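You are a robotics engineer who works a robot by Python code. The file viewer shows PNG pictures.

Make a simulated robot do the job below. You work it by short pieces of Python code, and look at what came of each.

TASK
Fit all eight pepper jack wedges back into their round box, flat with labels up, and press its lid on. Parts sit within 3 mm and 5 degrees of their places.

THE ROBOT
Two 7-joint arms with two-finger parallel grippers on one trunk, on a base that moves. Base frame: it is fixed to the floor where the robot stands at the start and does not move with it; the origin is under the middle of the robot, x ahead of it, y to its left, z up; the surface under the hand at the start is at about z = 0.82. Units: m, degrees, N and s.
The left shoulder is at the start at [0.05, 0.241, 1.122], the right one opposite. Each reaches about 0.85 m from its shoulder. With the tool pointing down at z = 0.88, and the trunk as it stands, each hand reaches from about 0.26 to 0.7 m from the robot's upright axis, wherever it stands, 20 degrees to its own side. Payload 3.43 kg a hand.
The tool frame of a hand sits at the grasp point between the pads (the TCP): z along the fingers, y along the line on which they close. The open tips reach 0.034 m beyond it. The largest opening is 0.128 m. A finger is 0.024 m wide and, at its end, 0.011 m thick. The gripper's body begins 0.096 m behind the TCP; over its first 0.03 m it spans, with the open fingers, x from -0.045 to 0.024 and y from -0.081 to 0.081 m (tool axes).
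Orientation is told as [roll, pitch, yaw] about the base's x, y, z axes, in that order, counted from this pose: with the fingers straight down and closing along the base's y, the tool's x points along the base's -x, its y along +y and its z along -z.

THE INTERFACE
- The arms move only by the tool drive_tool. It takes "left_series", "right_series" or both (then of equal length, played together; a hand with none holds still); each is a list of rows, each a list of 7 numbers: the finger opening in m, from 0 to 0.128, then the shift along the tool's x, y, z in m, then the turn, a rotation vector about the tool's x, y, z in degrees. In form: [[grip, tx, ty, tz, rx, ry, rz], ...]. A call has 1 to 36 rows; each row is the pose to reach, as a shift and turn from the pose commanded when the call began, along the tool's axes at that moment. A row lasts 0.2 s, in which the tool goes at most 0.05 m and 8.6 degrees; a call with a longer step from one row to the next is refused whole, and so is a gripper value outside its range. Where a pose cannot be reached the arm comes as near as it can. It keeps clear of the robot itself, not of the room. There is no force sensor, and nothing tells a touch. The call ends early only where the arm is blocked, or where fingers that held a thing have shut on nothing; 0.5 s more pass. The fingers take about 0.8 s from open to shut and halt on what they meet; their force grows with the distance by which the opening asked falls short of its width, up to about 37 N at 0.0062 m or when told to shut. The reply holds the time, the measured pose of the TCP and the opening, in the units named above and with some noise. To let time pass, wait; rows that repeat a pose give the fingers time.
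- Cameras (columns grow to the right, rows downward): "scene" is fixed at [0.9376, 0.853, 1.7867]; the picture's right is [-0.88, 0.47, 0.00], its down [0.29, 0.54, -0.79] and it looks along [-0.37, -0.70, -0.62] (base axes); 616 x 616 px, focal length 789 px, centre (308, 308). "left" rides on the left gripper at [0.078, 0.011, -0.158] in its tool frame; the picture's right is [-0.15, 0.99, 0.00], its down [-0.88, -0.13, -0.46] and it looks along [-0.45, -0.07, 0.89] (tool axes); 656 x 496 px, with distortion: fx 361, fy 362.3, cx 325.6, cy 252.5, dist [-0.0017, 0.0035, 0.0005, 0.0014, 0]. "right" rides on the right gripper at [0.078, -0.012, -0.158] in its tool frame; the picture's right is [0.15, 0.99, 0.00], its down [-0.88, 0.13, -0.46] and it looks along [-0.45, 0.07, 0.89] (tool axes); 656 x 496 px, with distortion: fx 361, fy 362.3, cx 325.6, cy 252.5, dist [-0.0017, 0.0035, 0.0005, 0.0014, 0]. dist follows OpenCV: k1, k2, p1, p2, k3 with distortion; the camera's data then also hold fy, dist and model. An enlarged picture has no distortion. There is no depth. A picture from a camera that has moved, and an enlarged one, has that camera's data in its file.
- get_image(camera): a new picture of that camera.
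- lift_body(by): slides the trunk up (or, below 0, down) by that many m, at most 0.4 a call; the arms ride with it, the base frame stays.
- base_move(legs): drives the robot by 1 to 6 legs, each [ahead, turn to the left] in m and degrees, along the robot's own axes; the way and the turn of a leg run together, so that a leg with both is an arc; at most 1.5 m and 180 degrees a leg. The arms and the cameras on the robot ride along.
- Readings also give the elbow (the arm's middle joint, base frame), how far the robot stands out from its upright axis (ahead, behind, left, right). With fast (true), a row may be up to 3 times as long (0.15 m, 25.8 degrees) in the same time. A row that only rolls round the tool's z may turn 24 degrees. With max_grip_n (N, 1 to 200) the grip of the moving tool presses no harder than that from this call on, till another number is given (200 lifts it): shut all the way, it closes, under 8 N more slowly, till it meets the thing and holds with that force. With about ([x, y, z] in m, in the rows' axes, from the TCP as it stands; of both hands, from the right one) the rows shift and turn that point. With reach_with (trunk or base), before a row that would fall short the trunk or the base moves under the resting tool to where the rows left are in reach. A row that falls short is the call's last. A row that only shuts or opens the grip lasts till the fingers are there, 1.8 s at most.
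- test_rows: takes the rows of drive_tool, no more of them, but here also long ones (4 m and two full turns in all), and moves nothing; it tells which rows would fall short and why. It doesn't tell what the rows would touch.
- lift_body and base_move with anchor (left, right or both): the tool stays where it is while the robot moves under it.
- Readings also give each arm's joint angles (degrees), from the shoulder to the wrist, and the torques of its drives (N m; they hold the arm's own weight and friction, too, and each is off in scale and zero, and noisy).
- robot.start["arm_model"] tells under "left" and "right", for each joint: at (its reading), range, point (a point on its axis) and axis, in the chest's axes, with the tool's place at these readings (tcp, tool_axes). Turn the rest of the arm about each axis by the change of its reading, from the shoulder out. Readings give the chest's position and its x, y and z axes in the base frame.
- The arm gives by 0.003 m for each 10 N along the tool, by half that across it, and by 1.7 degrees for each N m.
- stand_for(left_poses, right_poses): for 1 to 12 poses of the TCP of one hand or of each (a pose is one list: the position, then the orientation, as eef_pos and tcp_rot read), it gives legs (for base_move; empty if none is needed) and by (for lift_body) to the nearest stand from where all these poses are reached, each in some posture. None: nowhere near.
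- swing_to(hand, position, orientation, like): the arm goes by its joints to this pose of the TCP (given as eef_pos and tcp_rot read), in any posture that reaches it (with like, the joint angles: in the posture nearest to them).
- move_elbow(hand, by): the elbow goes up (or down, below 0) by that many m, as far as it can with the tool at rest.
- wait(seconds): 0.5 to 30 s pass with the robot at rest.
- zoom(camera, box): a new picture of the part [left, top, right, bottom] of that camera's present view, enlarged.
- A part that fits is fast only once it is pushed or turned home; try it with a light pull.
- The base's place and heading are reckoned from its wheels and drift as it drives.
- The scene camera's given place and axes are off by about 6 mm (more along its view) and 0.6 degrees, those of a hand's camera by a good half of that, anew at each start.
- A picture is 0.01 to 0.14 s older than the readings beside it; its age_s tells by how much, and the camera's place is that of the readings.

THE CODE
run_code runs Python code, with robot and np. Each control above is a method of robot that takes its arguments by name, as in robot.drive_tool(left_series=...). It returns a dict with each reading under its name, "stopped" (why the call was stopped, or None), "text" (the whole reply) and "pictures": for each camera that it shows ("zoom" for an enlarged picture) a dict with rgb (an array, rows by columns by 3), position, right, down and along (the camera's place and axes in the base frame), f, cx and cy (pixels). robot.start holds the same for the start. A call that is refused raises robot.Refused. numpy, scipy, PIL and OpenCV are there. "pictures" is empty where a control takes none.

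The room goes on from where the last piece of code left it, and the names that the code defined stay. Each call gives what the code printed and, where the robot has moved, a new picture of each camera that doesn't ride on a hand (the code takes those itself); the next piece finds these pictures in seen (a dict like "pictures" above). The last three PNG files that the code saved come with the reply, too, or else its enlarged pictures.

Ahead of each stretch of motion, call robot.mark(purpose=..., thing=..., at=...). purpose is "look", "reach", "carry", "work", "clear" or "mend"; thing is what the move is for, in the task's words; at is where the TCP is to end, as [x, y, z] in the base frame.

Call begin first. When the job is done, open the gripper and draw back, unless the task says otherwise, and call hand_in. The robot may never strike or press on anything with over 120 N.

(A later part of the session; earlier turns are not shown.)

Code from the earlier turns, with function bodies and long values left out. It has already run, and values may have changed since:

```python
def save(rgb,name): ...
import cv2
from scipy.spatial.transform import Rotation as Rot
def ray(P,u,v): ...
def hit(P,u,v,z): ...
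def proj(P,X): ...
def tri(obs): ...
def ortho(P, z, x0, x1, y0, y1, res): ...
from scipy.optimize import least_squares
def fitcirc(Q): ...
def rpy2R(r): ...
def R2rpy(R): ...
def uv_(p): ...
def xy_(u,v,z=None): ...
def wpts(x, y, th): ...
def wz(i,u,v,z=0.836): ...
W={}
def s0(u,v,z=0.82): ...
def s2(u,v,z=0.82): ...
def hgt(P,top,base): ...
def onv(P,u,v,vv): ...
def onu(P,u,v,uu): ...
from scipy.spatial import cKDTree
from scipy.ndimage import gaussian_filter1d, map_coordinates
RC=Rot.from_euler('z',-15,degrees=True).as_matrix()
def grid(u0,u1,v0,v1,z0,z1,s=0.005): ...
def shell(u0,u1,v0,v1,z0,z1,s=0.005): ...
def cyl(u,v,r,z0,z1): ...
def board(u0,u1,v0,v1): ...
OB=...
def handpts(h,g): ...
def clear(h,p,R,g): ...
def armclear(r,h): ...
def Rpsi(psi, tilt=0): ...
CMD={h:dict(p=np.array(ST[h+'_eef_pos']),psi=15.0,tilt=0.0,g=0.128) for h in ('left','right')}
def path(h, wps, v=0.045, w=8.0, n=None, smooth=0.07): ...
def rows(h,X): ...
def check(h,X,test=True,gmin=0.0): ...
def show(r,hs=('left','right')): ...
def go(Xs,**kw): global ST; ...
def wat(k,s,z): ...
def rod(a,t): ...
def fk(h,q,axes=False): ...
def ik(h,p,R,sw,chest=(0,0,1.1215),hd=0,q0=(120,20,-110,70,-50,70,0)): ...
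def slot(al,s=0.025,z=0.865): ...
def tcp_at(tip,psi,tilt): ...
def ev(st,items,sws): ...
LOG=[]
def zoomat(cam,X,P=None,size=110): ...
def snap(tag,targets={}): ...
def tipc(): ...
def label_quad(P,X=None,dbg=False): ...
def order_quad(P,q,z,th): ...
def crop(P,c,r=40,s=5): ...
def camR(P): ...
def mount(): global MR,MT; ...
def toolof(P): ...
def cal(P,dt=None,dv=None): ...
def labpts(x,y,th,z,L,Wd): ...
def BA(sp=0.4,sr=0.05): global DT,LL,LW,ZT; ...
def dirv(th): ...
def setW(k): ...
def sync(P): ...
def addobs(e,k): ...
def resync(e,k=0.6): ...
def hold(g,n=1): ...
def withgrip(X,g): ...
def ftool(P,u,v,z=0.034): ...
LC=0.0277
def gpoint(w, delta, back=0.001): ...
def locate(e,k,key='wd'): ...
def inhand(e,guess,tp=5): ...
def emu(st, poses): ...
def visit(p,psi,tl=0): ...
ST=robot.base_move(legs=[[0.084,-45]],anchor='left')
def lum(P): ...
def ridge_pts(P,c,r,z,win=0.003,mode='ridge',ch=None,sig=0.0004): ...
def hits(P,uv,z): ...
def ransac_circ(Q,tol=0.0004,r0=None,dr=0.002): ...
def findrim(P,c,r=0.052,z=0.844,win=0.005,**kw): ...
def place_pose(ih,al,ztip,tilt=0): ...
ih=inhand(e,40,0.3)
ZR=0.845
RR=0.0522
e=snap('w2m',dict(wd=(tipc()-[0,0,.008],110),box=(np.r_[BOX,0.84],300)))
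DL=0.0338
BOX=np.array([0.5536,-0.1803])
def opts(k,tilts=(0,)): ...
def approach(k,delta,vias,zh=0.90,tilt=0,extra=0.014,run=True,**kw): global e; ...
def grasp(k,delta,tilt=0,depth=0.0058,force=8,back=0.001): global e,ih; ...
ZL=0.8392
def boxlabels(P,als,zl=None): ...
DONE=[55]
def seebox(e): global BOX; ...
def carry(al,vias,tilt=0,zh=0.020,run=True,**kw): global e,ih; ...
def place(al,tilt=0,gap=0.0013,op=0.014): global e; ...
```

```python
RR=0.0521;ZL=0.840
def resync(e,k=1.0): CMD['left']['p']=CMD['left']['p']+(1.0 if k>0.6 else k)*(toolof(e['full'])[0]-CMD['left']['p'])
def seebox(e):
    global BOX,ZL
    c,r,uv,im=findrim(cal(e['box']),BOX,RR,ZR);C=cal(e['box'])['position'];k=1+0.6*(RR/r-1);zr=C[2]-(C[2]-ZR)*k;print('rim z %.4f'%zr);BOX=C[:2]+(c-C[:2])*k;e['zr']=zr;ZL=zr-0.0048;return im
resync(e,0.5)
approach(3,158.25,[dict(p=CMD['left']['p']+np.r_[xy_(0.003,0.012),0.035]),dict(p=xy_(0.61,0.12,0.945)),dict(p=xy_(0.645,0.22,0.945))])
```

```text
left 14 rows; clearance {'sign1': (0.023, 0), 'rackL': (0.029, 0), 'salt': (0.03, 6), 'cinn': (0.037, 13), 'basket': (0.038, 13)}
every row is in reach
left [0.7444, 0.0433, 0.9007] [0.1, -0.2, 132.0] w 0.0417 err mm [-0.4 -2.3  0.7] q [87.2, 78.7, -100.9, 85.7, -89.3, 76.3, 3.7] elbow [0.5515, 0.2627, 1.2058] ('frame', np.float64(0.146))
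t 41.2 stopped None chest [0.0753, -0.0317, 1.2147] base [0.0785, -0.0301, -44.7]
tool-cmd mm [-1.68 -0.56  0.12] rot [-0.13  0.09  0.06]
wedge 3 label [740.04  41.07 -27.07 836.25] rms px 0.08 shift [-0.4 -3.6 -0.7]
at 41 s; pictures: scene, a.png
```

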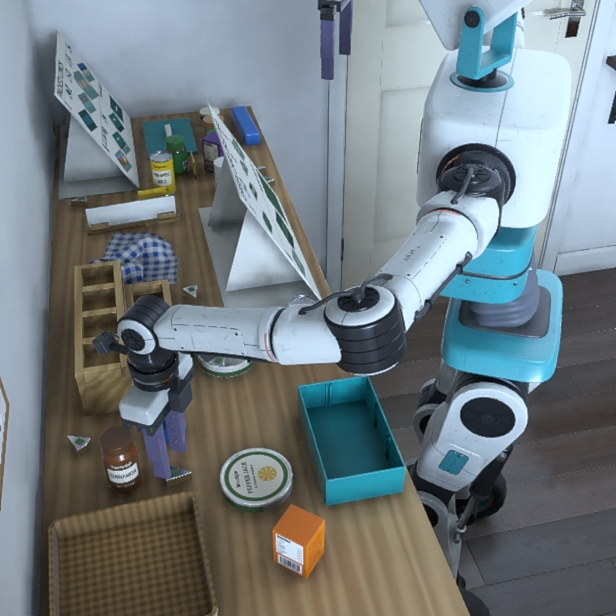

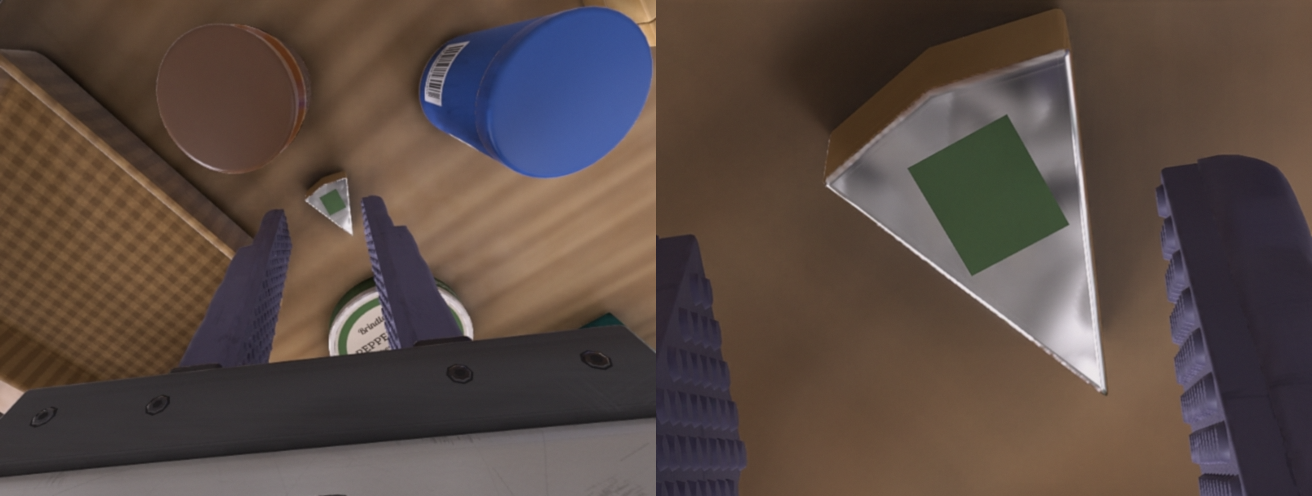

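```python
E3=e
grasp(3,158.25)
assert 0.024<ST['left_width']<0.029 and 25<ih[0][2]*1000<30.5
carry(10,[dict(p=CMD['left']['p']+np.r_[xy_(-0.008,0),0.045]),dict(p=xy_(0.625,0.19,0.945)),dict(p=xy_(0.61,0.08,0.945))])
```

```text
left [0.7443, 0.0409, 0.8637] [0.3, 0.1, 131.4] w 0.0272 err mm [ 0.1 -0.8 -0.8] q [82.5, 76.2, -102.2, 83.0, -89.2, 70.4, 3.0] elbow [0.5523, 0.2524, 1.1998] ('frame', np.float64(0.146))
t 43.6 stopped None chest [0.0754, -0.0318, 1.2147] base [0.0785, -0.0301, -44.7]
tool-cmd mm [ 0.74 -2.06 -1.93] rot [-0.24 -0.01  0.28]
label in tool mm [-2.85  3.59 25.82] roll,pitch,dir,squash [ -0.02   0.04 -27.28  -2.74] world [740.3  39.3 836.8] cost 0.9 w 0.0272
left 10 rows; clearance {'salt': (0.044, 1), 'cinn': (0.037, 0), 'basket': (0.045, 0), 'rackL': (0.04, 9)}
every row is in reach
left [0.5922, -0.1836, 0.8984] [0.3, -0.2, 153.8] w 0.027 err mm [ 1.6 -2.2 -0.6] q [88.0, 49.4, -101.6, 97.6, -92.9, 77.0, 67.3] elbow [0.5889, 0.1143, 1.1993] ('sign1', np.float64(0.115))
t 46.0 stopped None chest [0.0742, -0.0326, 1.2116] base [0.0785, -0.0301, -44.7]
tool-cmd mm [-0.04 -1.44 -1.71] rot [-0.16  0.27  0.05]
label in tool mm [-3.83  3.55 27.89] roll,pitch,dir,squash [ 3.84  1.03 -5.69 -7.84] world [ 585.5 -184.4  869.4] cost 6668.7 w 0.027
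circle [ 553.01 -181.29] r 51.83 140 sd 0.13 cam [ 0.655 -0.227  1.052]
rim z 0.8444
 slot 55 hidden
 slot 325 hidden
at 46 s; pictures: scene, a.png
```

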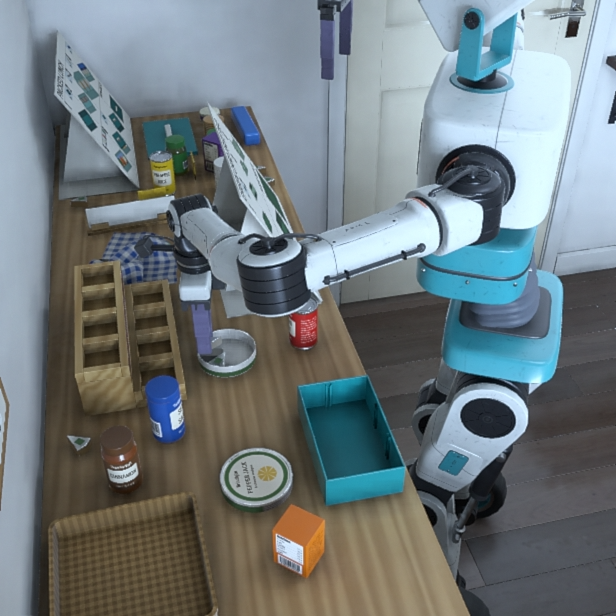

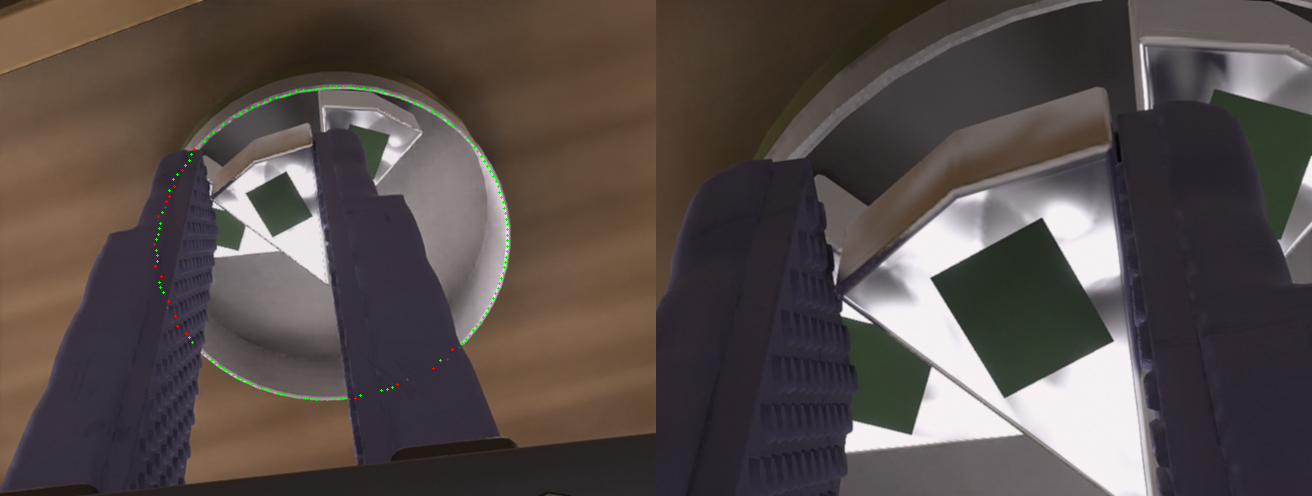

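```python
def refine_quad(P,q,wins=(10,4,3)):
    ch=cv2.GaussianBlur(np.asarray(P['rgb']).astype(np.float32)@np.array([0.5,0.2,0.3],np.float32),(0,0),0.8)
    for wn in wins:
        Ls=[];res=[]
        for i in range(4):
            a,b_=q[i],q[(i+1)%4];d=(b_-a)/np.linalg.norm(b_-a);nn=np.array([-d[1],d[0]])
            s=np.arange(-wn,wn+.01,0.25);pts=[]
            for t in np.linspace(0.15,0.85,30):
                c=a+t*(b_-a);pr=map_coordinates(ch,[c[1]+s*nn[1],c[0]+s*nn[0]],order=1,mode='nearest');gr=np.abs(gaussian_filter1d(pr,2,order=1));w=np.clip(gr-0.6*gr.max(),0,None)*(np.abs(s-s[gr.argmax()])<2.5)+1e-9
                pts.append(c+nn*(s@w/w.sum()))
            vx,vy,x0,y0=cv2.fitLine(np.array(pts,np.float32),cv2.DIST_L1,0,0.01,0.01).ravel();l=np.array([-vy,vx,vy*x0-vx*y0],float);pts=np.array(pts);rs=np.abs(pts@l[:2]+l[2]);m=rs<max(0.5,np.median(rs))
            vx,vy,x0,y0=cv2.fitLine(pts[m].astype(np.float32),cv2.DIST_L2,0,0.01,0.01).ravel();Ls.append(np.array([-vy,vx,vy*x0-vx*y0],float));res.append(np.minimum(rs,2).mean())
        q=np.array([(lambda c:c[:2]/c[2])(np.cross(Ls[i-1],Ls[i])) for i in range(4)])
    return q,max(res)
def label_quad(P,X=None):
    im=np.asarray(P['rgb']).astype(np.float32);b=cv2.GaussianBlur(im,(0,0),1.5)
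    g=(b[...,1]-np.maximum(b[...,0],b[...,2]))/(b.sum(2)/3+10);c0=proj(P,X)[0] if X is not None else np.array(im.shape[1::-1])/2;out=[]
    for th in (0.04,0.08,0.12):
        m=cv2.morphologyEx((g>th).astype(np.uint8),cv2.MORPH_OPEN,np.ones((5,5)))
        n,lab,st,cen=cv2.connectedComponentsWithStats(m);ks=[k for k in range(1,n) if st[k,4]>500]
        if not ks: continue
        k=min(ks,key=lambda k:np.linalg.norm(cen[k]-c0))
        cnt=cv2.convexHull(max(cv2.findContours((lab==k).astype(np.uint8),cv2.RETR_EXTERNAL,cv2.CHAIN_APPROX_NONE)[0],key=len))
        for eps in np.arange(2,40):
            q=cv2.approxPolyDP(cnt,float(eps),True)[:,0].astype(float)
            if len(q)<=4:break
        if len(q)==4: out.append(refine_quad(P,q))
    return min(out,key=lambda o:o[1])[0]
ih=inhand(e,-5,0.3);inhand(LOG[-2],-27,0.3)
```

```text
label in tool mm [-2.71  3.49 25.54] roll,pitch,dir,squash [-0.12  0.1  -4.91 -2.87] world [ 586.5 -184.8  871.8] cost 2.2 w 0.027
label in tool mm [-2.85  3.59 25.81] roll,pitch,dir,squash [  0.     0.04 -27.27  -2.73] world [740.3  39.2 836.8] cost 1.0 w 0.0272
at 46 s; pictures: none, as the robot has not moved
```

```python
def place(al,tilt=0,gap=0.0015,op=0.014,side=0.0,rad=0.0,tol=0.0017):
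    global e,ERR
    off=side*dirv(al+75)+rad*dirv(al-15)
    resync(e);p,psi=place_pose(ih,al,e['zr']+gap,tilt);p[:2]+=off
    R=toolof(e['full'])[1];psi-=Rot.from_matrix(R@Rpsi(CMD['left']['psi'],tilt).T).as_rotvec(degrees=True)[2]
    go({'left':path('left',[dict(p=p+[0,0,0.011],psi=psi),dict(p=p)],v=0.012)})
    e=snap('p%d'%al,dict(wd=(tipc()+[0,0,.005],110),box=(np.r_[BOX,0.84],300)));sync(e['full']);t,_=inhand(e,al-15,0.3);seebox(e)
    pp,R=toolof(e['full']);ERR=(pp+R@t)[:2]-BOX-DL*dirv(al-15)-off;print('error before release radial, side',ERR@dirv(al-15)*1000,ERR@dirv(al+75)*1000)
    if np.linalg.norm(ERR)>tol: print('NOT released');save(e['box']['rgb'],'a.png');return False
    return release(al,op)
def release(al,op=0.014):
    global e
    e0=e;robot.mark(purpose='clear',thing='pepper jack wedge',at=CMD['left']['p'].tolist())
    go({'left':hold(ST['left_width']+op)});DONE.append(al)
    e=snap('r%d'%al,dict(box=(np.r_[BOX,0.84],300)));seebox(e);boxlabels(e['box'],DONE)
    save(np.hstack([e0['box']['rgb'],e['box']['rgb']]),'b.png');return True
place(10,side=0.0006)
save(e['full']['rgb'],'a.png')
```

```text
left [0.5919, -0.1813, 0.8807] [0.4, -0.2, 153.7] w 0.027 err mm [1.5 0.3 0.8] q [86.2, 49.4, -102.1, 97.2, -94.3, 75.1, 67.1] elbow [0.5917, 0.1118, 1.1933] ('sign1', np.float64(0.112))
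t 47.1 stopped None chest [0.0742, -0.0325, 1.2116] base [0.0785, -0.0301, -44.7]
tool-cmd mm [1.55 1.16 1.1 ] rot [-0.34  0.1   0.16]
label in tool mm [-2.85  3.48 25.85] roll,pitch,dir,squash [-0.17  0.11 -4.88 -2.72] world [ 587.8 -182.4  855.1] cost 2.3 w 0.027
circle [ 554.54 -181.27] r 52.02 135 sd 0.14 cam [ 0.656 -0.225  1.036]
rim z 0.8448
error before release radial, side -0.46148918999087435 1.1080194058398158
left [0.5919, -0.1813, 0.8806] [0.4, -0.1, 153.8] w 0.041 err mm [1.5 0.3 0.7] q [86.2, 49.4, -102.1, 97.2, -94.3, 75.1, 67.1] elbow [0.5917, 0.1118, 1.1933] ('sign1', np.float64(0.112))
t 47.9 stopped None chest [0.0742, -0.0325, 1.2116] base [0.0785, -0.0301, -44.7]
circle [ 553.98 -181.25] r 52.04 143 sd 0.15 cam [ 0.656 -0.225  1.036]
rim z 0.8449
 slot 55 radial 33.9 side 1.3 dir 0.1 z 840.0 rms 0.07
 slot 325 hidden
 slot 10 radial 33.5 side 1.7 dir 0.2 z 839.6 rms 0.23
at 48 s; pictures: scene, b.png, a.png
```

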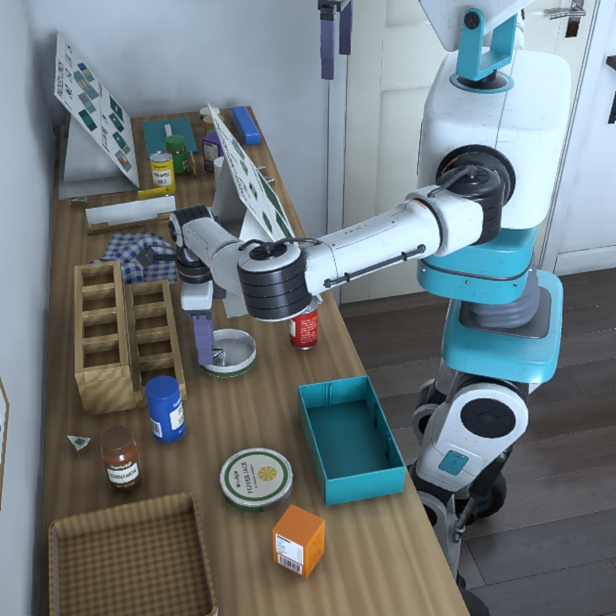

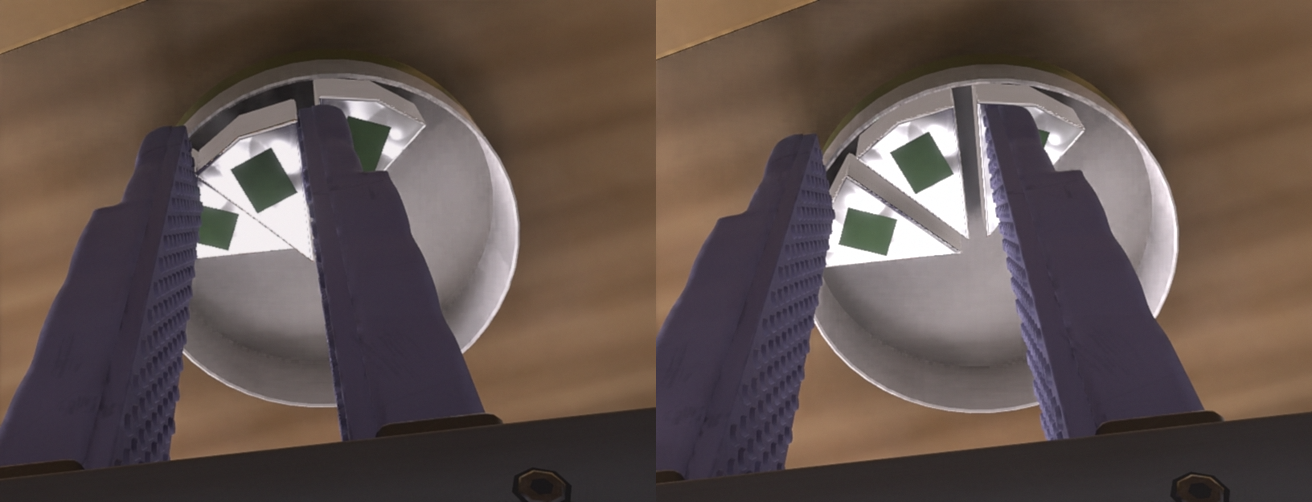

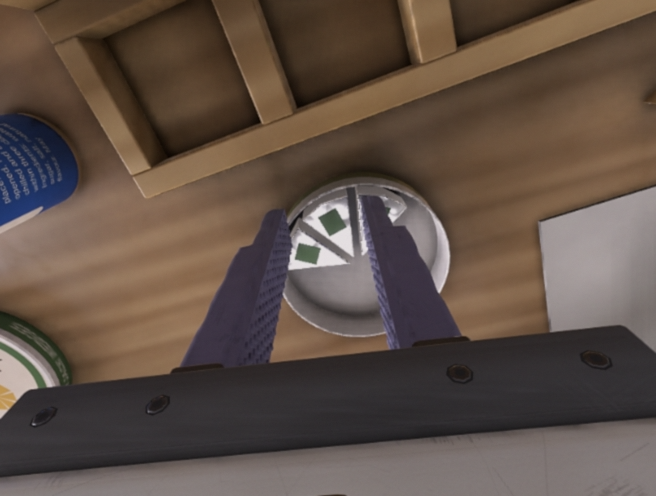

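```python
P=cal(E3['full'])
for nm,pts,z in [('cinn',[(157,95),(215,24),(297,105),(235,173),(180,40),(275,50)],0.908),('salt',[(487,110),(590,8),(652,70),(550,177),(530,30),(620,145)],0.912)]:
    c,r,er=fitcirc([hit(P,u,v,z) for u,v in pts]);print(nm,uv_(c),r)
OB['wall']=grid(0.911,0.911,-1.12,0.7,0.82,1.5,0.006)
OFF=np.array([-0.005,-0.004,0])
KD={k:cKDTree(v@RC.T+OFF) for k,v in OB.items()}
W[4]+=[0,-0.0035,0];W[5]+=[-0.002,-0.002,0]
P=cal([E for E in LOG if E['tag']=='w2j'][0]['full']);print(hit(P,44,359,0.8365),wat(4,LC,0.8365))
c,wd=gpoint(W[4],21.75,0.004)
for tl in (-10,-14,-18,-22):
    for dz in (0,0.05,0.1):
        cl=clear('left',tcp_at(np.r_[c,0.832+dz],159,tl),Rpsi(159,tl),wd+0.012);print(tl,dz,{a:round(float(v),3) for a,v in cl.items() if v<0.06})
```

```text
cinn [0.7793 0.2202] 0.026077374347102635
salt [0.6976 0.1253] 0.028726664031640214
[ 0.8518 -0.0907  0.8365] [ 0.8519 -0.0886  0.8365]
-10 0 {'wall': 0.001, 'frame': 0.029, 'cinn': 0.037, 'rackU': 0.043}
-10 0.05 {'wall': 0.0, 'frame': 0.026, 'cinn': 0.046, 'rackU': 0.043}
-10 0.1 {'wall': 0.002, 'frame': 0.026, 'cinn': 0.056, 'rackU': 0.052}
-14 0 {'wall': 0.007, 'frame': 0.037, 'salt': 0.053, 'cinn': 0.031, 'rackU': 0.044}
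-14 0.05 {'wall': 0.006, 'frame': 0.03, 'cinn': 0.043, 'rackU': 0.044}
-14 0.1 {'wall': 0.007, 'frame': 0.028, 'cinn': 0.056, 'rackU': 0.052}
-18 0 {'wall': 0.02, 'frame': 0.048, 'salt': 0.046, 'cinn': 0.025, 'rackU': 0.044}
-18 0.05 {'wall': 0.019, 'frame': 0.036, 'cinn': 0.04, 'rackU': 0.045}
-18 0.1 {'wall': 0.019, 'frame': 0.033, 'cinn': 0.056, 'rackU': 0.052}
-22 0 {'wall': 0.033, 'frame': 0.059, 'salt': 0.038, 'cinn': 0.019, 'rackU': 0.044}
-22 0.05 {'wall': 0.033, 'frame': 0.043, 'cinn': 0.037, 'rackU': 0.046}
-22 0.1 {'wall': 0.033, 'frame': 0.04, 'cinn': 0.056, 'rackU': 0.053}
at 48 s; pictures: none, as the robot has not moved
```

```python
W[4]+=[0,-0.001,0]
OB['salt']=cyl(0.704,0.13,0.030,0.82,0.917);OB['cinn']=cyl(0.783,0.223,0.027,0.82,0.912)
KD={k:cKDTree(v@RC.T+OFF) for k,v in OB.items()}
resync(e,0.5)
vias=[dict(p=CMD['left']['p']+[0,0,0.04]),dict(p=xy_(0.655,0.01,0.985)),dict(p=xy_(0.76,0.09,1.0),tilt=-19)]
X=approach(4,21.75,vias,zh=0.905,tilt=-19,extra=0.013,run=False);print(np.c_[[uv_(x[:3]) for x in X],X[:,3:]])
```

```text
left 12 rows; clearance {'rackL': (0.032, 0), 'salt': (0.043, 4), 'rackU': (0.044, 11), 'wall': (0.025, 10), 'frame': (0.037, 9), 'cinn': (0.036, 11)}
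every row is in reach
[[  0.6193  -0.0206   0.894  168.5464  -0.2677   0.041 ]
 [  0.6243  -0.0163   0.9207 168.1913  -1.2406   0.0409]
 [  0.6404  -0.0027   0.956  167.1013  -4.2263   0.0409]
 [  0.6657   0.0178   0.9807 165.684   -8.1087   0.0408]
 [  0.6974   0.0422   0.9907 164.2855 -11.935    0.0408]
 [  0.73     0.0671   0.9955 162.9406 -15.4782   0.0407]
 [  0.7631   0.0916   0.9988 161.599  -18.047    0.0407]
 [  0.7967   0.1155   0.9989 160.2578 -18.9151   0.0406]
 [  0.8272   0.1367   0.9842 159.0538 -18.9995   0.0405]
 [  0.8346   0.1418   0.9444 158.7635 -19.       0.0405]
 [  0.8349   0.142    0.9169 158.7496 -19.       0.0405]
 [  0.8349   0.1421   0.9031 158.7485 -19.       0.0405]]
at 48 s; pictures: scene
```

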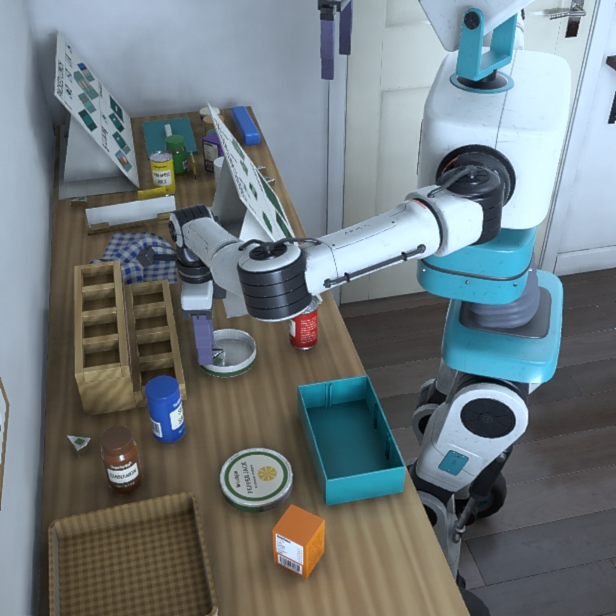

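```python
approach(4,21.75,vias,zh=0.905,tilt=-19,extra=0.013,v=0.036)
zs=robot.zoom(camera='scene',box=[0,270,220,490])['pictures']['zoom'];save(zs['rgb'],'b.png')
```

```text
left 14 rows; clearance {'rackL': (0.032, 0), 'salt': (0.043, 5), 'rackU': (0.044, 13), 'wall': (0.025, 11), 'frame': (0.037, 11), 'cinn': (0.036, 13)}
every row is in reach
left [0.844, -0.079, 0.9036] [0.5, 19.1, 143.9] w 0.041 err mm [ 0.8 -0.1  0.5] q [86.1, 62.4, -100.3, 68.3, -91.6, 58.0, 16.2] elbow [0.5832, 0.1795, 1.1964] ('frame', np.float64(0.102))
t 51.1 stopped None chest [0.076, -0.03, 1.211] base [0.0785, -0.0301, -44.7]
tool-cmd mm [0.32 0.61 1.66] rot [-0.3   0.13  0.08]
wedge 4 label [850.44 -91.68 121.65 836.46] rms px 0.03 shift [-1.7 -2.2 -0.3]
at 51 s; pictures: scene, a.png, b.png
```

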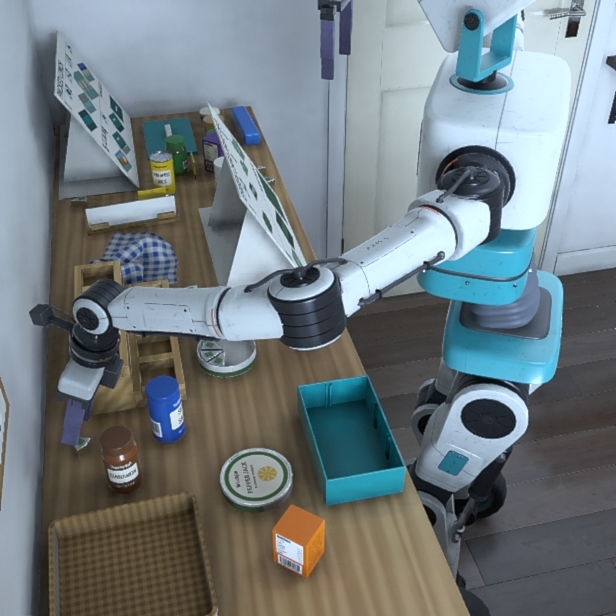

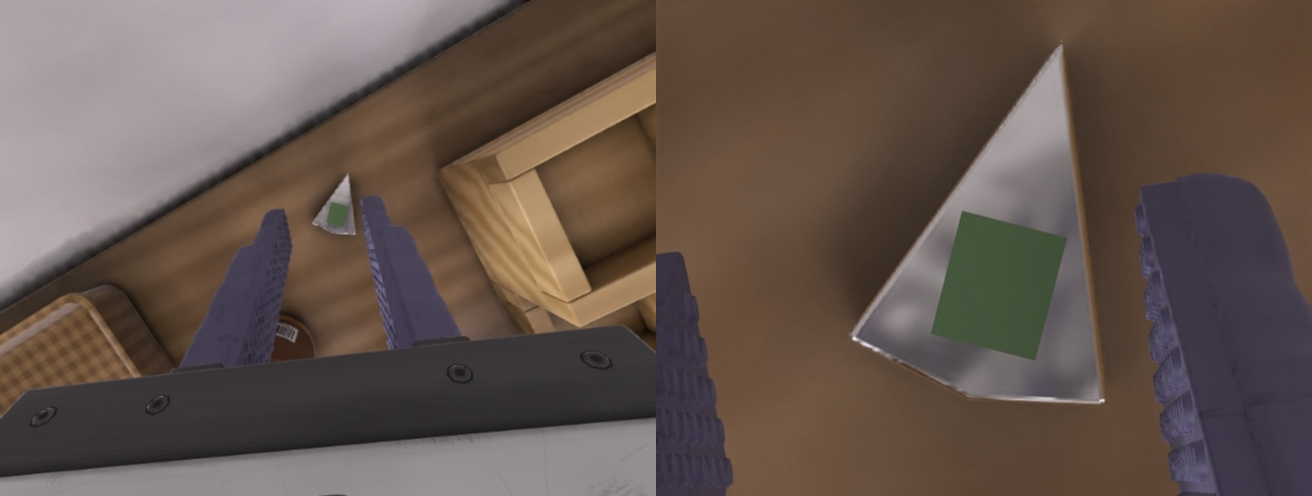

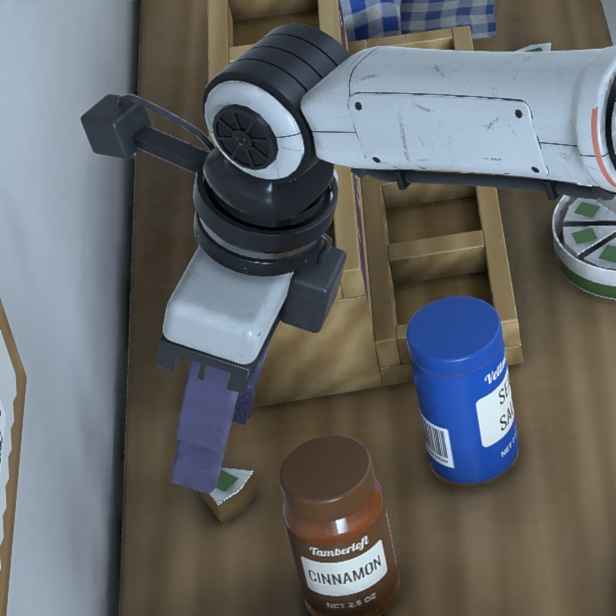

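```python
E4=e;P=cal(e['full']);print('edge',[uv_(hit(P,*q,0.82)) for q in [(530,0),(260,158),(0,312)]],'wall',[uv_(hit(P,*q,0.82)) for q in [(510,0),(255,149)]],'cam',uv_(P['position']))
grasp(4,21.75,tilt=-19,depth=0.004,back=0.0055)
```

```text
edge [array([ 0.9039, -0.04  ,  0.82  ]), array([0.9051, 0.1604, 0.82  ]), array([0.9055, 0.3952, 0.82  ])] wall [array([ 0.9102, -0.0294,  0.82  ]), array([0.9121, 0.1604, 0.82  ])] cam [0.852  0.1241 1.0763]
left [0.8451, -0.0825, 0.8627] [0.3, 19.0, 143.5] w 0.027 err mm [-0.3  1.1 -1.9] q [80.9, 59.6, -100.4, 64.3, -90.8, 53.0, 14.8] elbow [0.5818, 0.1707, 1.1797] ('wall', np.float64(0.101))
t 53.6 stopped None chest [0.0759, -0.03, 1.211] base [0.0785, -0.0301, -44.7]
tool-cmd mm [-1.15  1.81 -1.07] rot [-0.23  0.22  0.03]
label in tool mm [ 2.05  3.58 28.29] roll,pitch,dir,squash [  0.04  -0.04 120.75  -3.01] world [851.  -91.4 837.5] cost 1.5 w 0.027
at 54 s; pictures: scene, a.png
```

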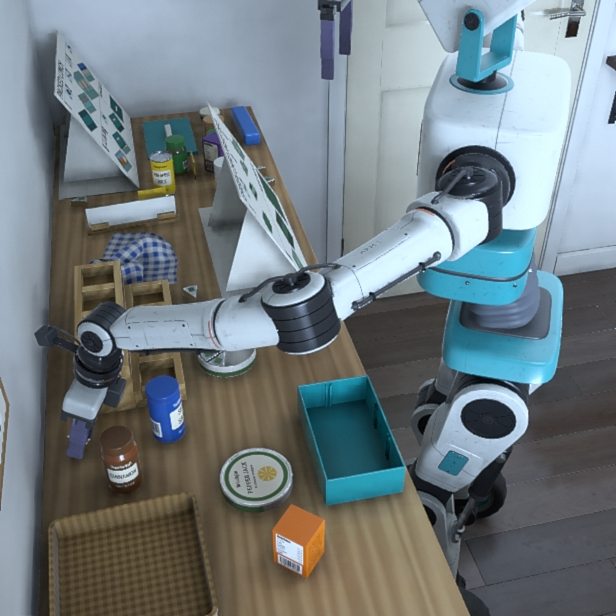

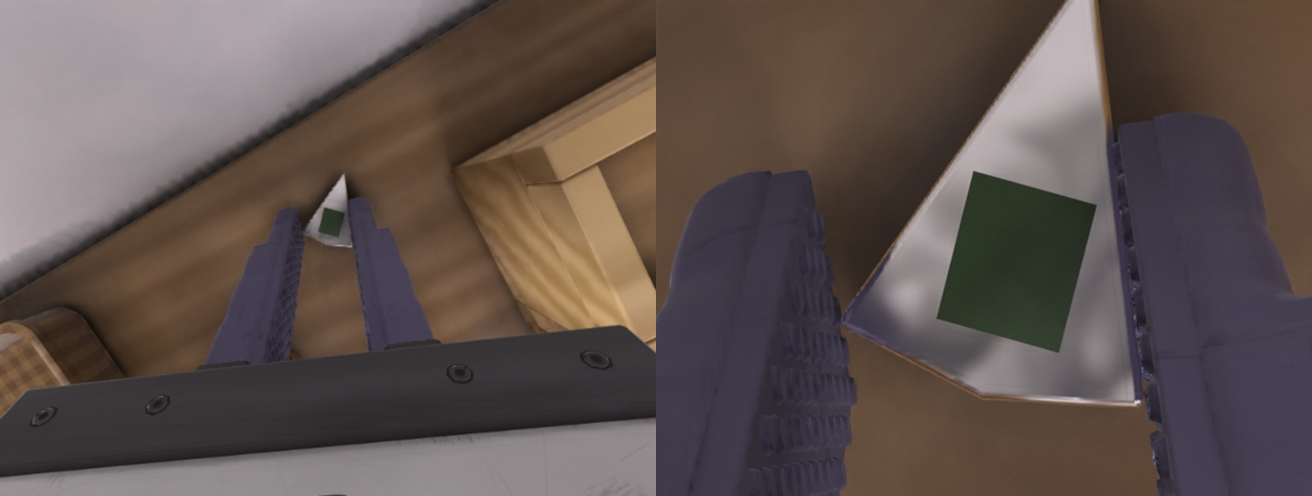

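```python
resync(e,0.5)
carry(101.5,[dict(p=CMD['left']['p']+np.r_[xy_(-0.004,0),0.125]),dict(p=xy_(0.76,0.095,1.0)),dict(p=xy_(0.64,0.035,0.985))],tilt=-19,v=0.04)
```

```text
left 13 rows; clearance {'wall': (0.023, 0), 'frame': (0.039, 2), 'salt': (0.042, 7), 'cinn': (0.034, 0), 'rackU': (0.047, 0)}
every row is in reach
left [0.5549, -0.136, 0.8998] [0.0, 19.5, 109.0] w 0.0268 err mm [-0.8 -0.2 -1.3] q [86.4, 71.3, -104.9, 125.8, -113.1, 59.4, 34.2] elbow [0.5641, 0.2285, 1.1997] ('sign1', np.float64(0.187))
t 56.6 stopped None chest [0.0744, -0.0297, 1.2124] base [0.0785, -0.0301, -44.7]
tool-cmd mm [-0.17  0.62 -0.81] rot [-0.37 -0.11 -0.05]
label in tool mm [ 2.16  3.49 28.27] roll,pitch,dir,squash [ 0.03  0.02 86.86 -2.83] world [ 556.  -147.1  874.3] cost 0.6 w 0.0268
circle [ 552.94 -180.19] r 52.22 161 sd 0.11 cam [ 0.551 -0.159  1.072]
rim z 0.8453
 slot 55 radial 34.2 side 0.1 dir 0.0 z 840.8 rms 0.05
 slot 325 radial 33.9 side 1.3 dir 0.1 z 840.5 rms 0.08
 slot 10 radial 34.6 side 1.1 dir 0.1 z 840.5 rms 0.09
at 57 s; pictures: scene, a.png
```

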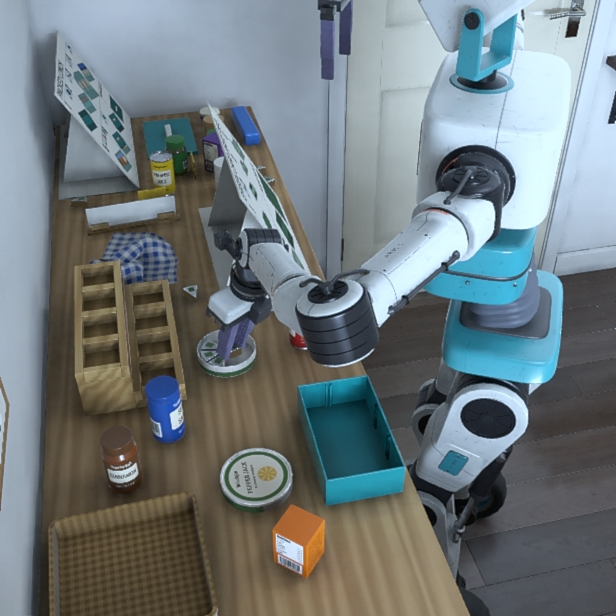

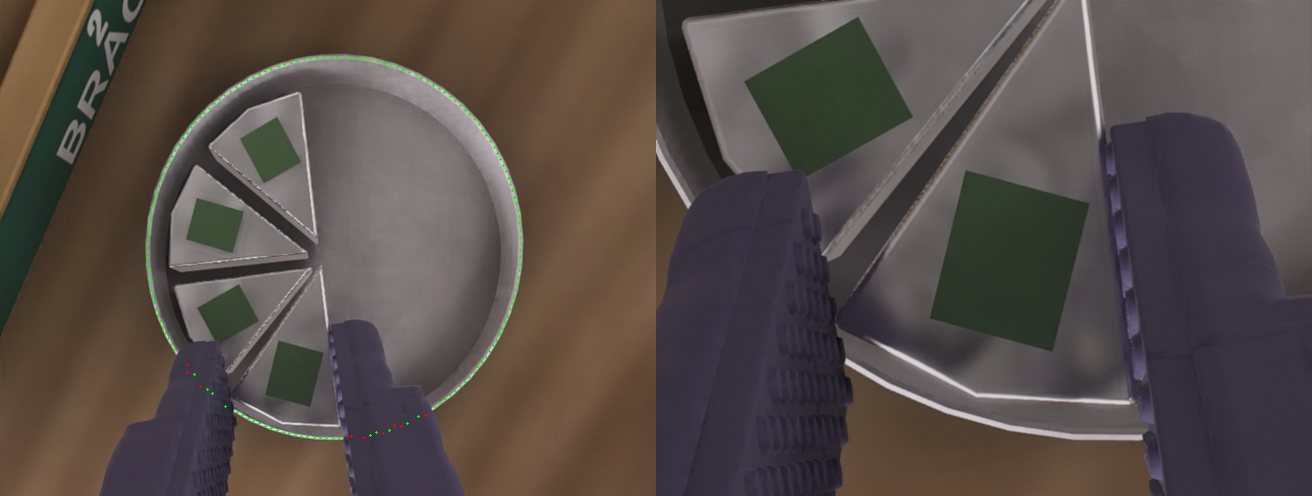

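```python
DL=0.034
place(100.5,tilt=-19)
save(e['full']['rgb'],'a.png')
e['wd']=zoomat('left',wat(5,.024,.837),e['full']);save(e['wd']['rgb'],'c.png')
```

```text
left [0.5567, -0.1347, 0.8834] [0.1, 19.3, 107.9] w 0.0268 err mm [ 1.2 -0.2  0.5] q [84.0, 70.6, -105.8, 124.1, -114.8, 56.9, 33.0] elbow [0.5639, 0.2255, 1.1922] ('sign1', np.float64(0.187))
t 57.7 stopped None chest [0.0744, -0.0297, 1.2123] base [0.0785, -0.0301, -44.7]
tool-cmd mm [ 0.28 -0.29 -0.6 ] rot [-0.29 -0.05  0.07]
label in tool mm [ 2.17  3.48 28.26] roll,pitch,dir,squash [ 0.03  0.01 85.62 -2.88] world [ 555.9 -146.7  856.3] cost 0.8 w 0.0268
circle [ 552.28 -180.39] r 52.07 168 sd 0.12 cam [ 0.551 -0.159  1.054]
rim z 0.8449
error before release radial, side -0.1129917966236847 -1.003331575759042
left [0.5567, -0.1347, 0.8834] [0.1, 19.3, 107.9] w 0.0409 err mm [ 1.2 -0.2  0.5] q [84.0, 70.6, -105.8, 124.1, -114.8, 56.8, 33.0] elbow [0.5639, 0.2255, 1.1922] ('sign1', np.float64(0.187))
t 58.5 stopped None chest [0.0744, -0.0297, 1.2123] base [0.0785, -0.0301, -44.7]
circle [ 552.01 -180.33] r 52.24 163 sd 0.10 cam [ 0.551 -0.159  1.054]
rim z 0.8453
 slot 55 radial 34.3 side 0.1 dir -0.0 z 841.0 rms 0.04
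 slot 325 radial 34.0 side 1.3 dir 0.0 z 840.7 rms 0.07
 slot 10 radial 34.6 side 1.0 dir 0.1 z 840.8 rms 0.09
 slot 100.5 radial 34.0 side -1.0 dir 0.2 z 840.3 rms 0.36
at 59 s; pictures: scene, b.png, a.png, c.png
```

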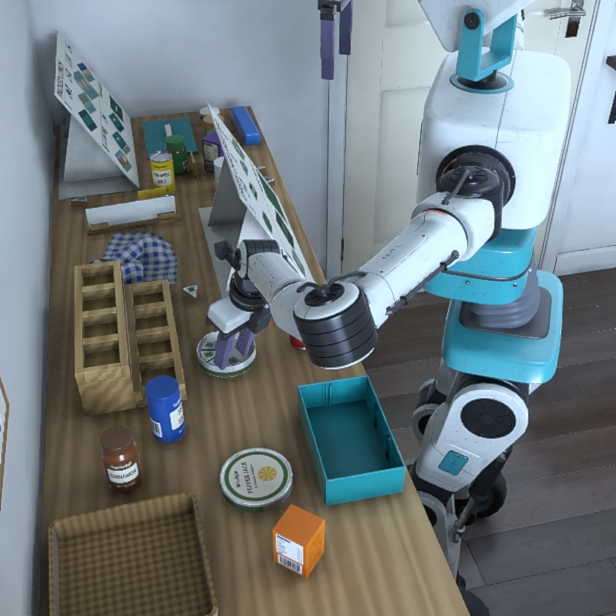

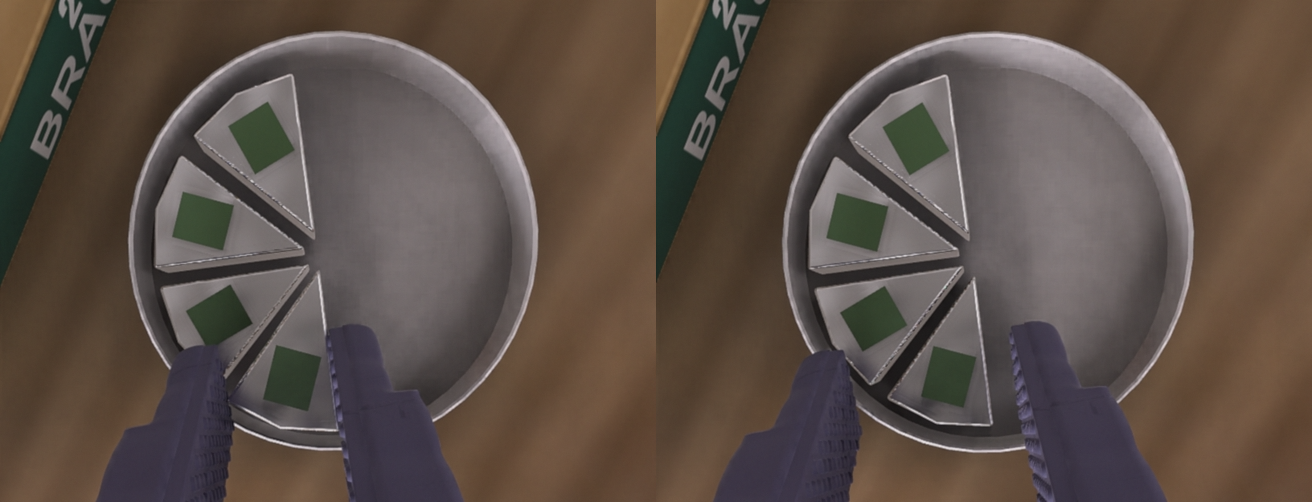

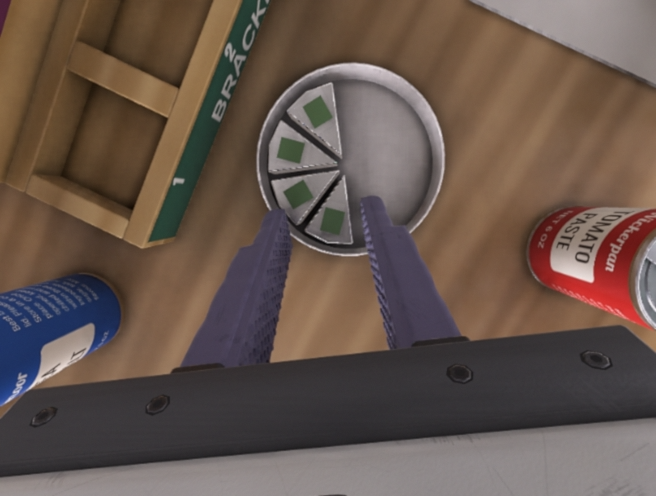

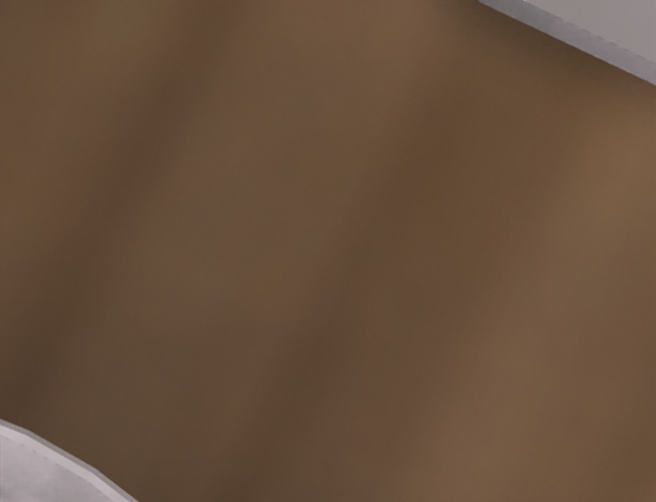

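```python
resync(e,0.5)
P=cal(e['full']);print('sign base corner',uv_(hit(P,470,2,0.822)),'rack',uv_(hit(P,144,247,0.853)),uv_(hit(P,243,0,0.853)), 'model offset',uv_(OFF))
vias=[dict(p=CMD['left']['p']+[0,0,0.035]),dict(p=xy_(0.612,-0.10,0.93))]
X=approach(5,201.75,vias,zh=0.90,extra=0.013,run=False,v=0.036)
ch=np.array(ST['chest position'])
for z in (0.93,0.864):
    for sw in (45,75,105): print(z,sw,ik('left',np.r_[X[-1,:2],z],Rpsi(124),sw,chest=ch,hd=-44.7))
```

```text
sign base corner [ 0.5563 -0.1446  0.822 ] rack [0.6668 0.0611 0.853 ] [ 0.6649 -0.0818  0.853 ] model offset [-0.0038 -0.0052  0.    ]
left 11 rows; clearance {'rackL': (0.017, 10), 'sign1': (0.002, 6), 'cloth': (0.025, 10)}
every row is in reach
0.93 45 [ 104.    1. -134.   53.  -50.   67.   12.] cost 0.0000 L 0.563 elbow [ 0.49  -0.114  1.272] sign1 0.083
0.93 75 [  92.    7. -106.   53.  -79.   79.   18.] cost 0.0000 L 0.563 elbow [ 0.515 -0.096  1.219] sign1 0.075
0.93 105 [  79.    8.  -77.   53. -106.   93.   17.] cost 0.0000 L 0.563 elbow [ 0.512 -0.092  1.158] sign1 0.056
0.864 45 [  96.   -1. -136.   49.  -52.   62.   11.] cost 0.0000 L 0.573 elbow [ 0.486 -0.125  1.229] sign1 0.038
0.864 75 [  86.    5. -108.   49.  -81.   73.   16.] cost 0.0000 L 0.573 elbow [ 0.506 -0.104  1.182] sign1 0.031
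0.864 105 [  74.    6.  -79.   48. -108.   86.   15.] cost 0.0000 L 0.573 elbow [ 0.501 -0.094  1.128] sign1 0.018
at 59 s; pictures: scene
```

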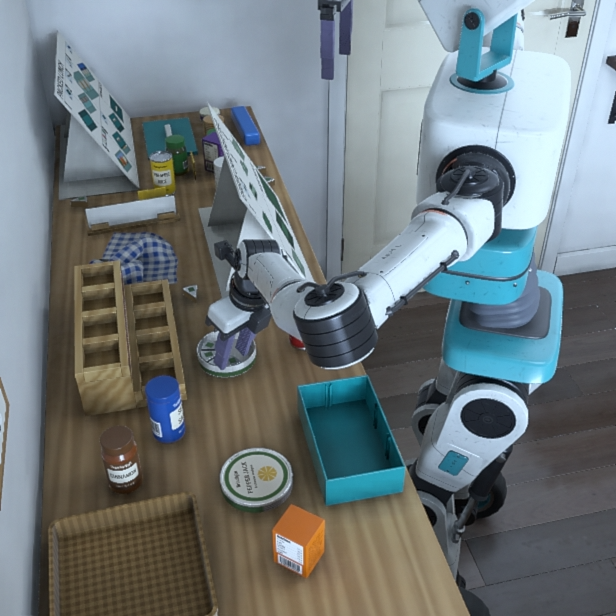

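```python
def minclear(X,keys,g=0):
    return min(min(v for k,v in clear('left',x[:3],Rpsi(x[3],x[4]),max(g,x[5])).items() if k in keys) for x in X)
def look_wedge(k):
    global e
    e=snap('w%da'%k,dict(wd=(wat(k,.024,.837),110)));sync(e['full']);e['zt']=locate(e,k);save(np.hstack([e['full']['rgb'],e['wd']['rgb'][:496]]),'a.png')
c,wd=gpoint(W[5],201.75);psi=W[5][2]+15+201.75;print(uv_(c),psi)
X=path('left',[dict(p=CMD['left']['p']+[0,0,0.025],tilt=-19),dict(p=xy_(0.640,-0.07,0.912),tilt=0,psi=psi,g=wd+0.012),dict(p=xy_(0.640,-0.19,0.906)),dict(p=np.r_[c,0.896])],v=0.036)
check('left',X);assert minclear(X,['sign1'])>0.02
robot.mark(purpose='reach',thing='pepper jack wedge',at=[c[0],c[1],0.8645])
go({'left':X});look_wedge(5)
zs=robot.zoom(camera='scene',box=[110,120,330,340])['pictures']['zoom'];save(zs['rgb'],'b.png')
```

```text
[ 0.6225 -0.2381] 123.60063961143271
left 11 rows; clearance {'rackL': (0.013, 8), 'sign1': (0.027, 10), 'cloth': (0.024, 10)}
every row is in reach
left [0.5398, -0.3922, 0.8984] [0.0, -0.2, 108.6] w 0.0409 err mm [ 0.1 -1.1  2.4] q [86.0, 7.3, -99.7, 51.0, -86.5, 79.7, 17.2] elbow [0.5125, -0.0974, 1.1886] ('sign1', np.float64(0.05))
t 61.1 stopped None chest [0.0734, -0.0311, 1.2112] base [0.0785, -0.0301, -44.7]
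tool-cmd mm [ 0.33 -0.56  1.21] rot [0.2  0.14 0.05]
wedge 5 label [ 539.47 -385.4   -94.39  836.57] rms px 0.02 shift [-2.2  2.4 -1.2]
at 61 s; pictures: scene, a.png, b.png
```

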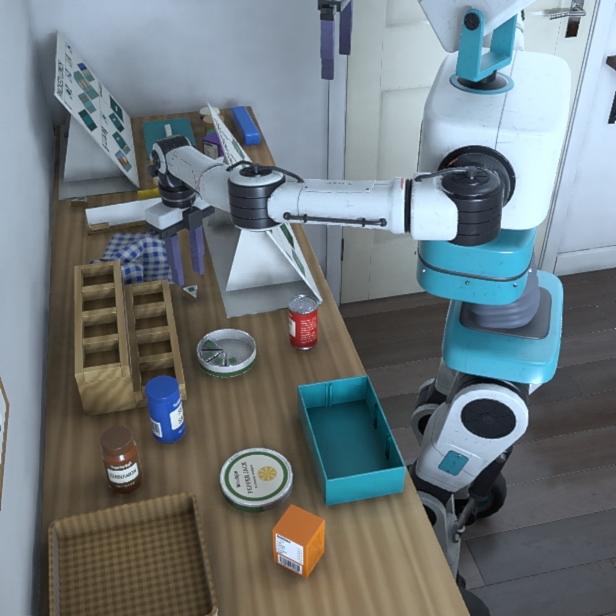

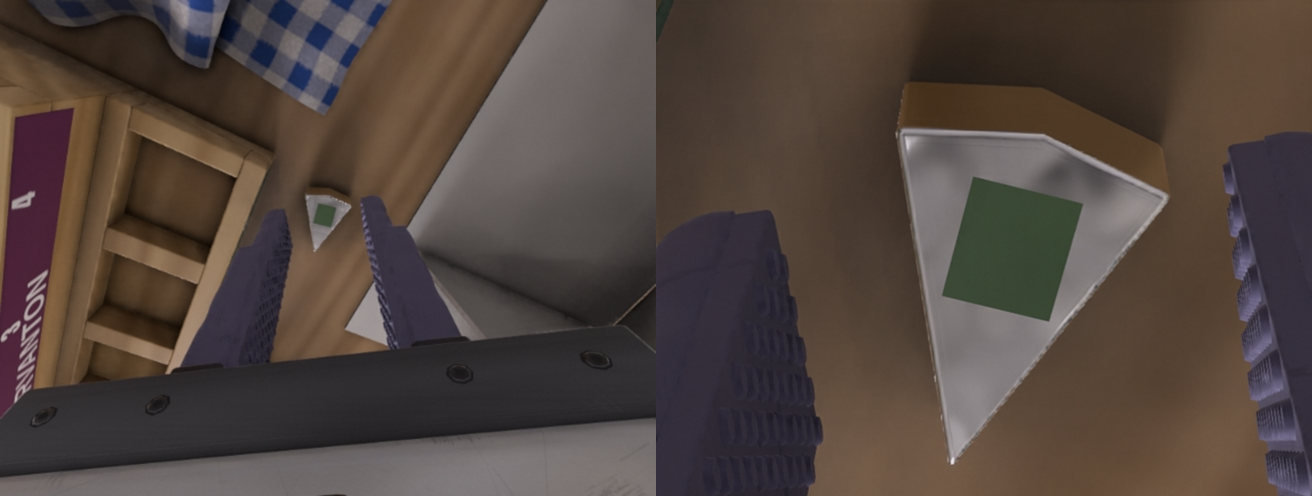

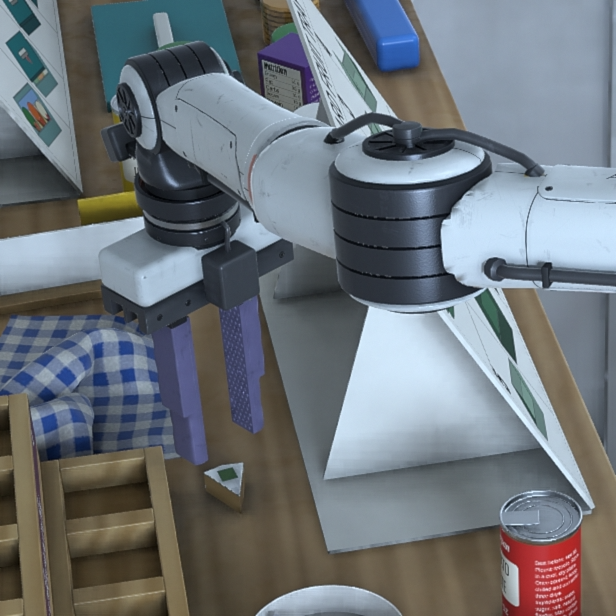

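```python
grasp(5,201.75,depth=0.0055)
assert 0.024<ST['left_width']<0.029 and 25<ih[0][2]*1000<30.5
def look_box(al):
    global e,ih
    e=snap('c%d'%al,dict(wd=(tipc()+[0,0,.005],110),box=(np.r_[BOX,0.84],300)));sync(e['full']);ih=inhand(e,al-15,0.3)
    im=seebox(e);boxlabels(e['box'],DONE);save(np.hstack([im[:496],e['wd']['rgb'][:496]]),'a.png')
p,psi=place_pose(ih,280.5,ZR+0.019)
X=path('left',[dict(p=CMD['left']['p']+np.r_[xy_(0.003,0.003),0.036]),dict(p=xy_(0.634,-0.16,0.905)),dict(p=xy_(0.626,-0.075,0.905),psi=psi),dict(p=p)],v=0.036,smooth=0.05)
check('left',X,gmin=0.027);assert minclear(X,['sign1'])>0.018
robot.mark(purpose='carry',thing='pepper jack wedge',at=(p-[0,0,0.018]).tolist())
go({'left':X});look_box(280.5)
```

```text
left [0.5372, -0.3896, 0.8646] [0.1, 0.0, 107.4] w 0.0263 err mm [ 0.4 -1.  -0.4] q [82.9, 6.9, -100.7, 50.3, -87.9, 76.7, 16.1] elbow [0.5082, -0.0992, 1.168] ('sign1', np.float64(0.027))
t 63.9 stopped None chest [0.0734, -0.031, 1.2112] base [0.0785, -0.0301, -44.7]
tool-cmd mm [ 0.69 -0.33  0.44] rot [0.04 0.1  0.26]
label in tool mm [-2.66 -3.51 27.86] roll,pitch,dir,squash [ -0.06  -0.   -93.83  -3.61] world [ 540.  -385.3  837.6] cost 0.8 w 0.0263
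left 9 rows; clearance {'sign1': (0.021, 8), 'rackL': (0.018, 3), 'cloth': (0.025, 0)}
every row is in reach
left [0.5487, -0.2166, 0.8992] [0.2, 0.0, 107.0] w 0.0266 err mm [1.9 1.2 1.2] q [89.4, 42.3, -103.6, 99.0, -92.5, 76.2, 28.9] elbow [0.5884, 0.0714, 1.2056] ('sign1', np.float64(0.07))
t 66.0 stopped None chest [0.075, -0.0312, 1.2139] base [0.0785, -0.0301, -44.7]
tool-cmd mm [0.28 0.91 0.47] rot [-0.04  0.11  0.11]
label in tool mm [-2.67 -3.55 27.88] roll,pitch,dir,squash [ -0.05  -0.01 265.6   -2.93] world [ 549.6 -213.3  870.6] cost 0.6 w 0.0266
circle [ 550.41 -180.86] r 51.94 136 sd 0.13 cam [ 0.558 -0.294  1.053]
rim z 0.8446
 slot 55 hidden
 slot 325 hidden
 slot 10 hidden
 slot 100.5 hidden
at 66 s; pictures: scene, a.png
```

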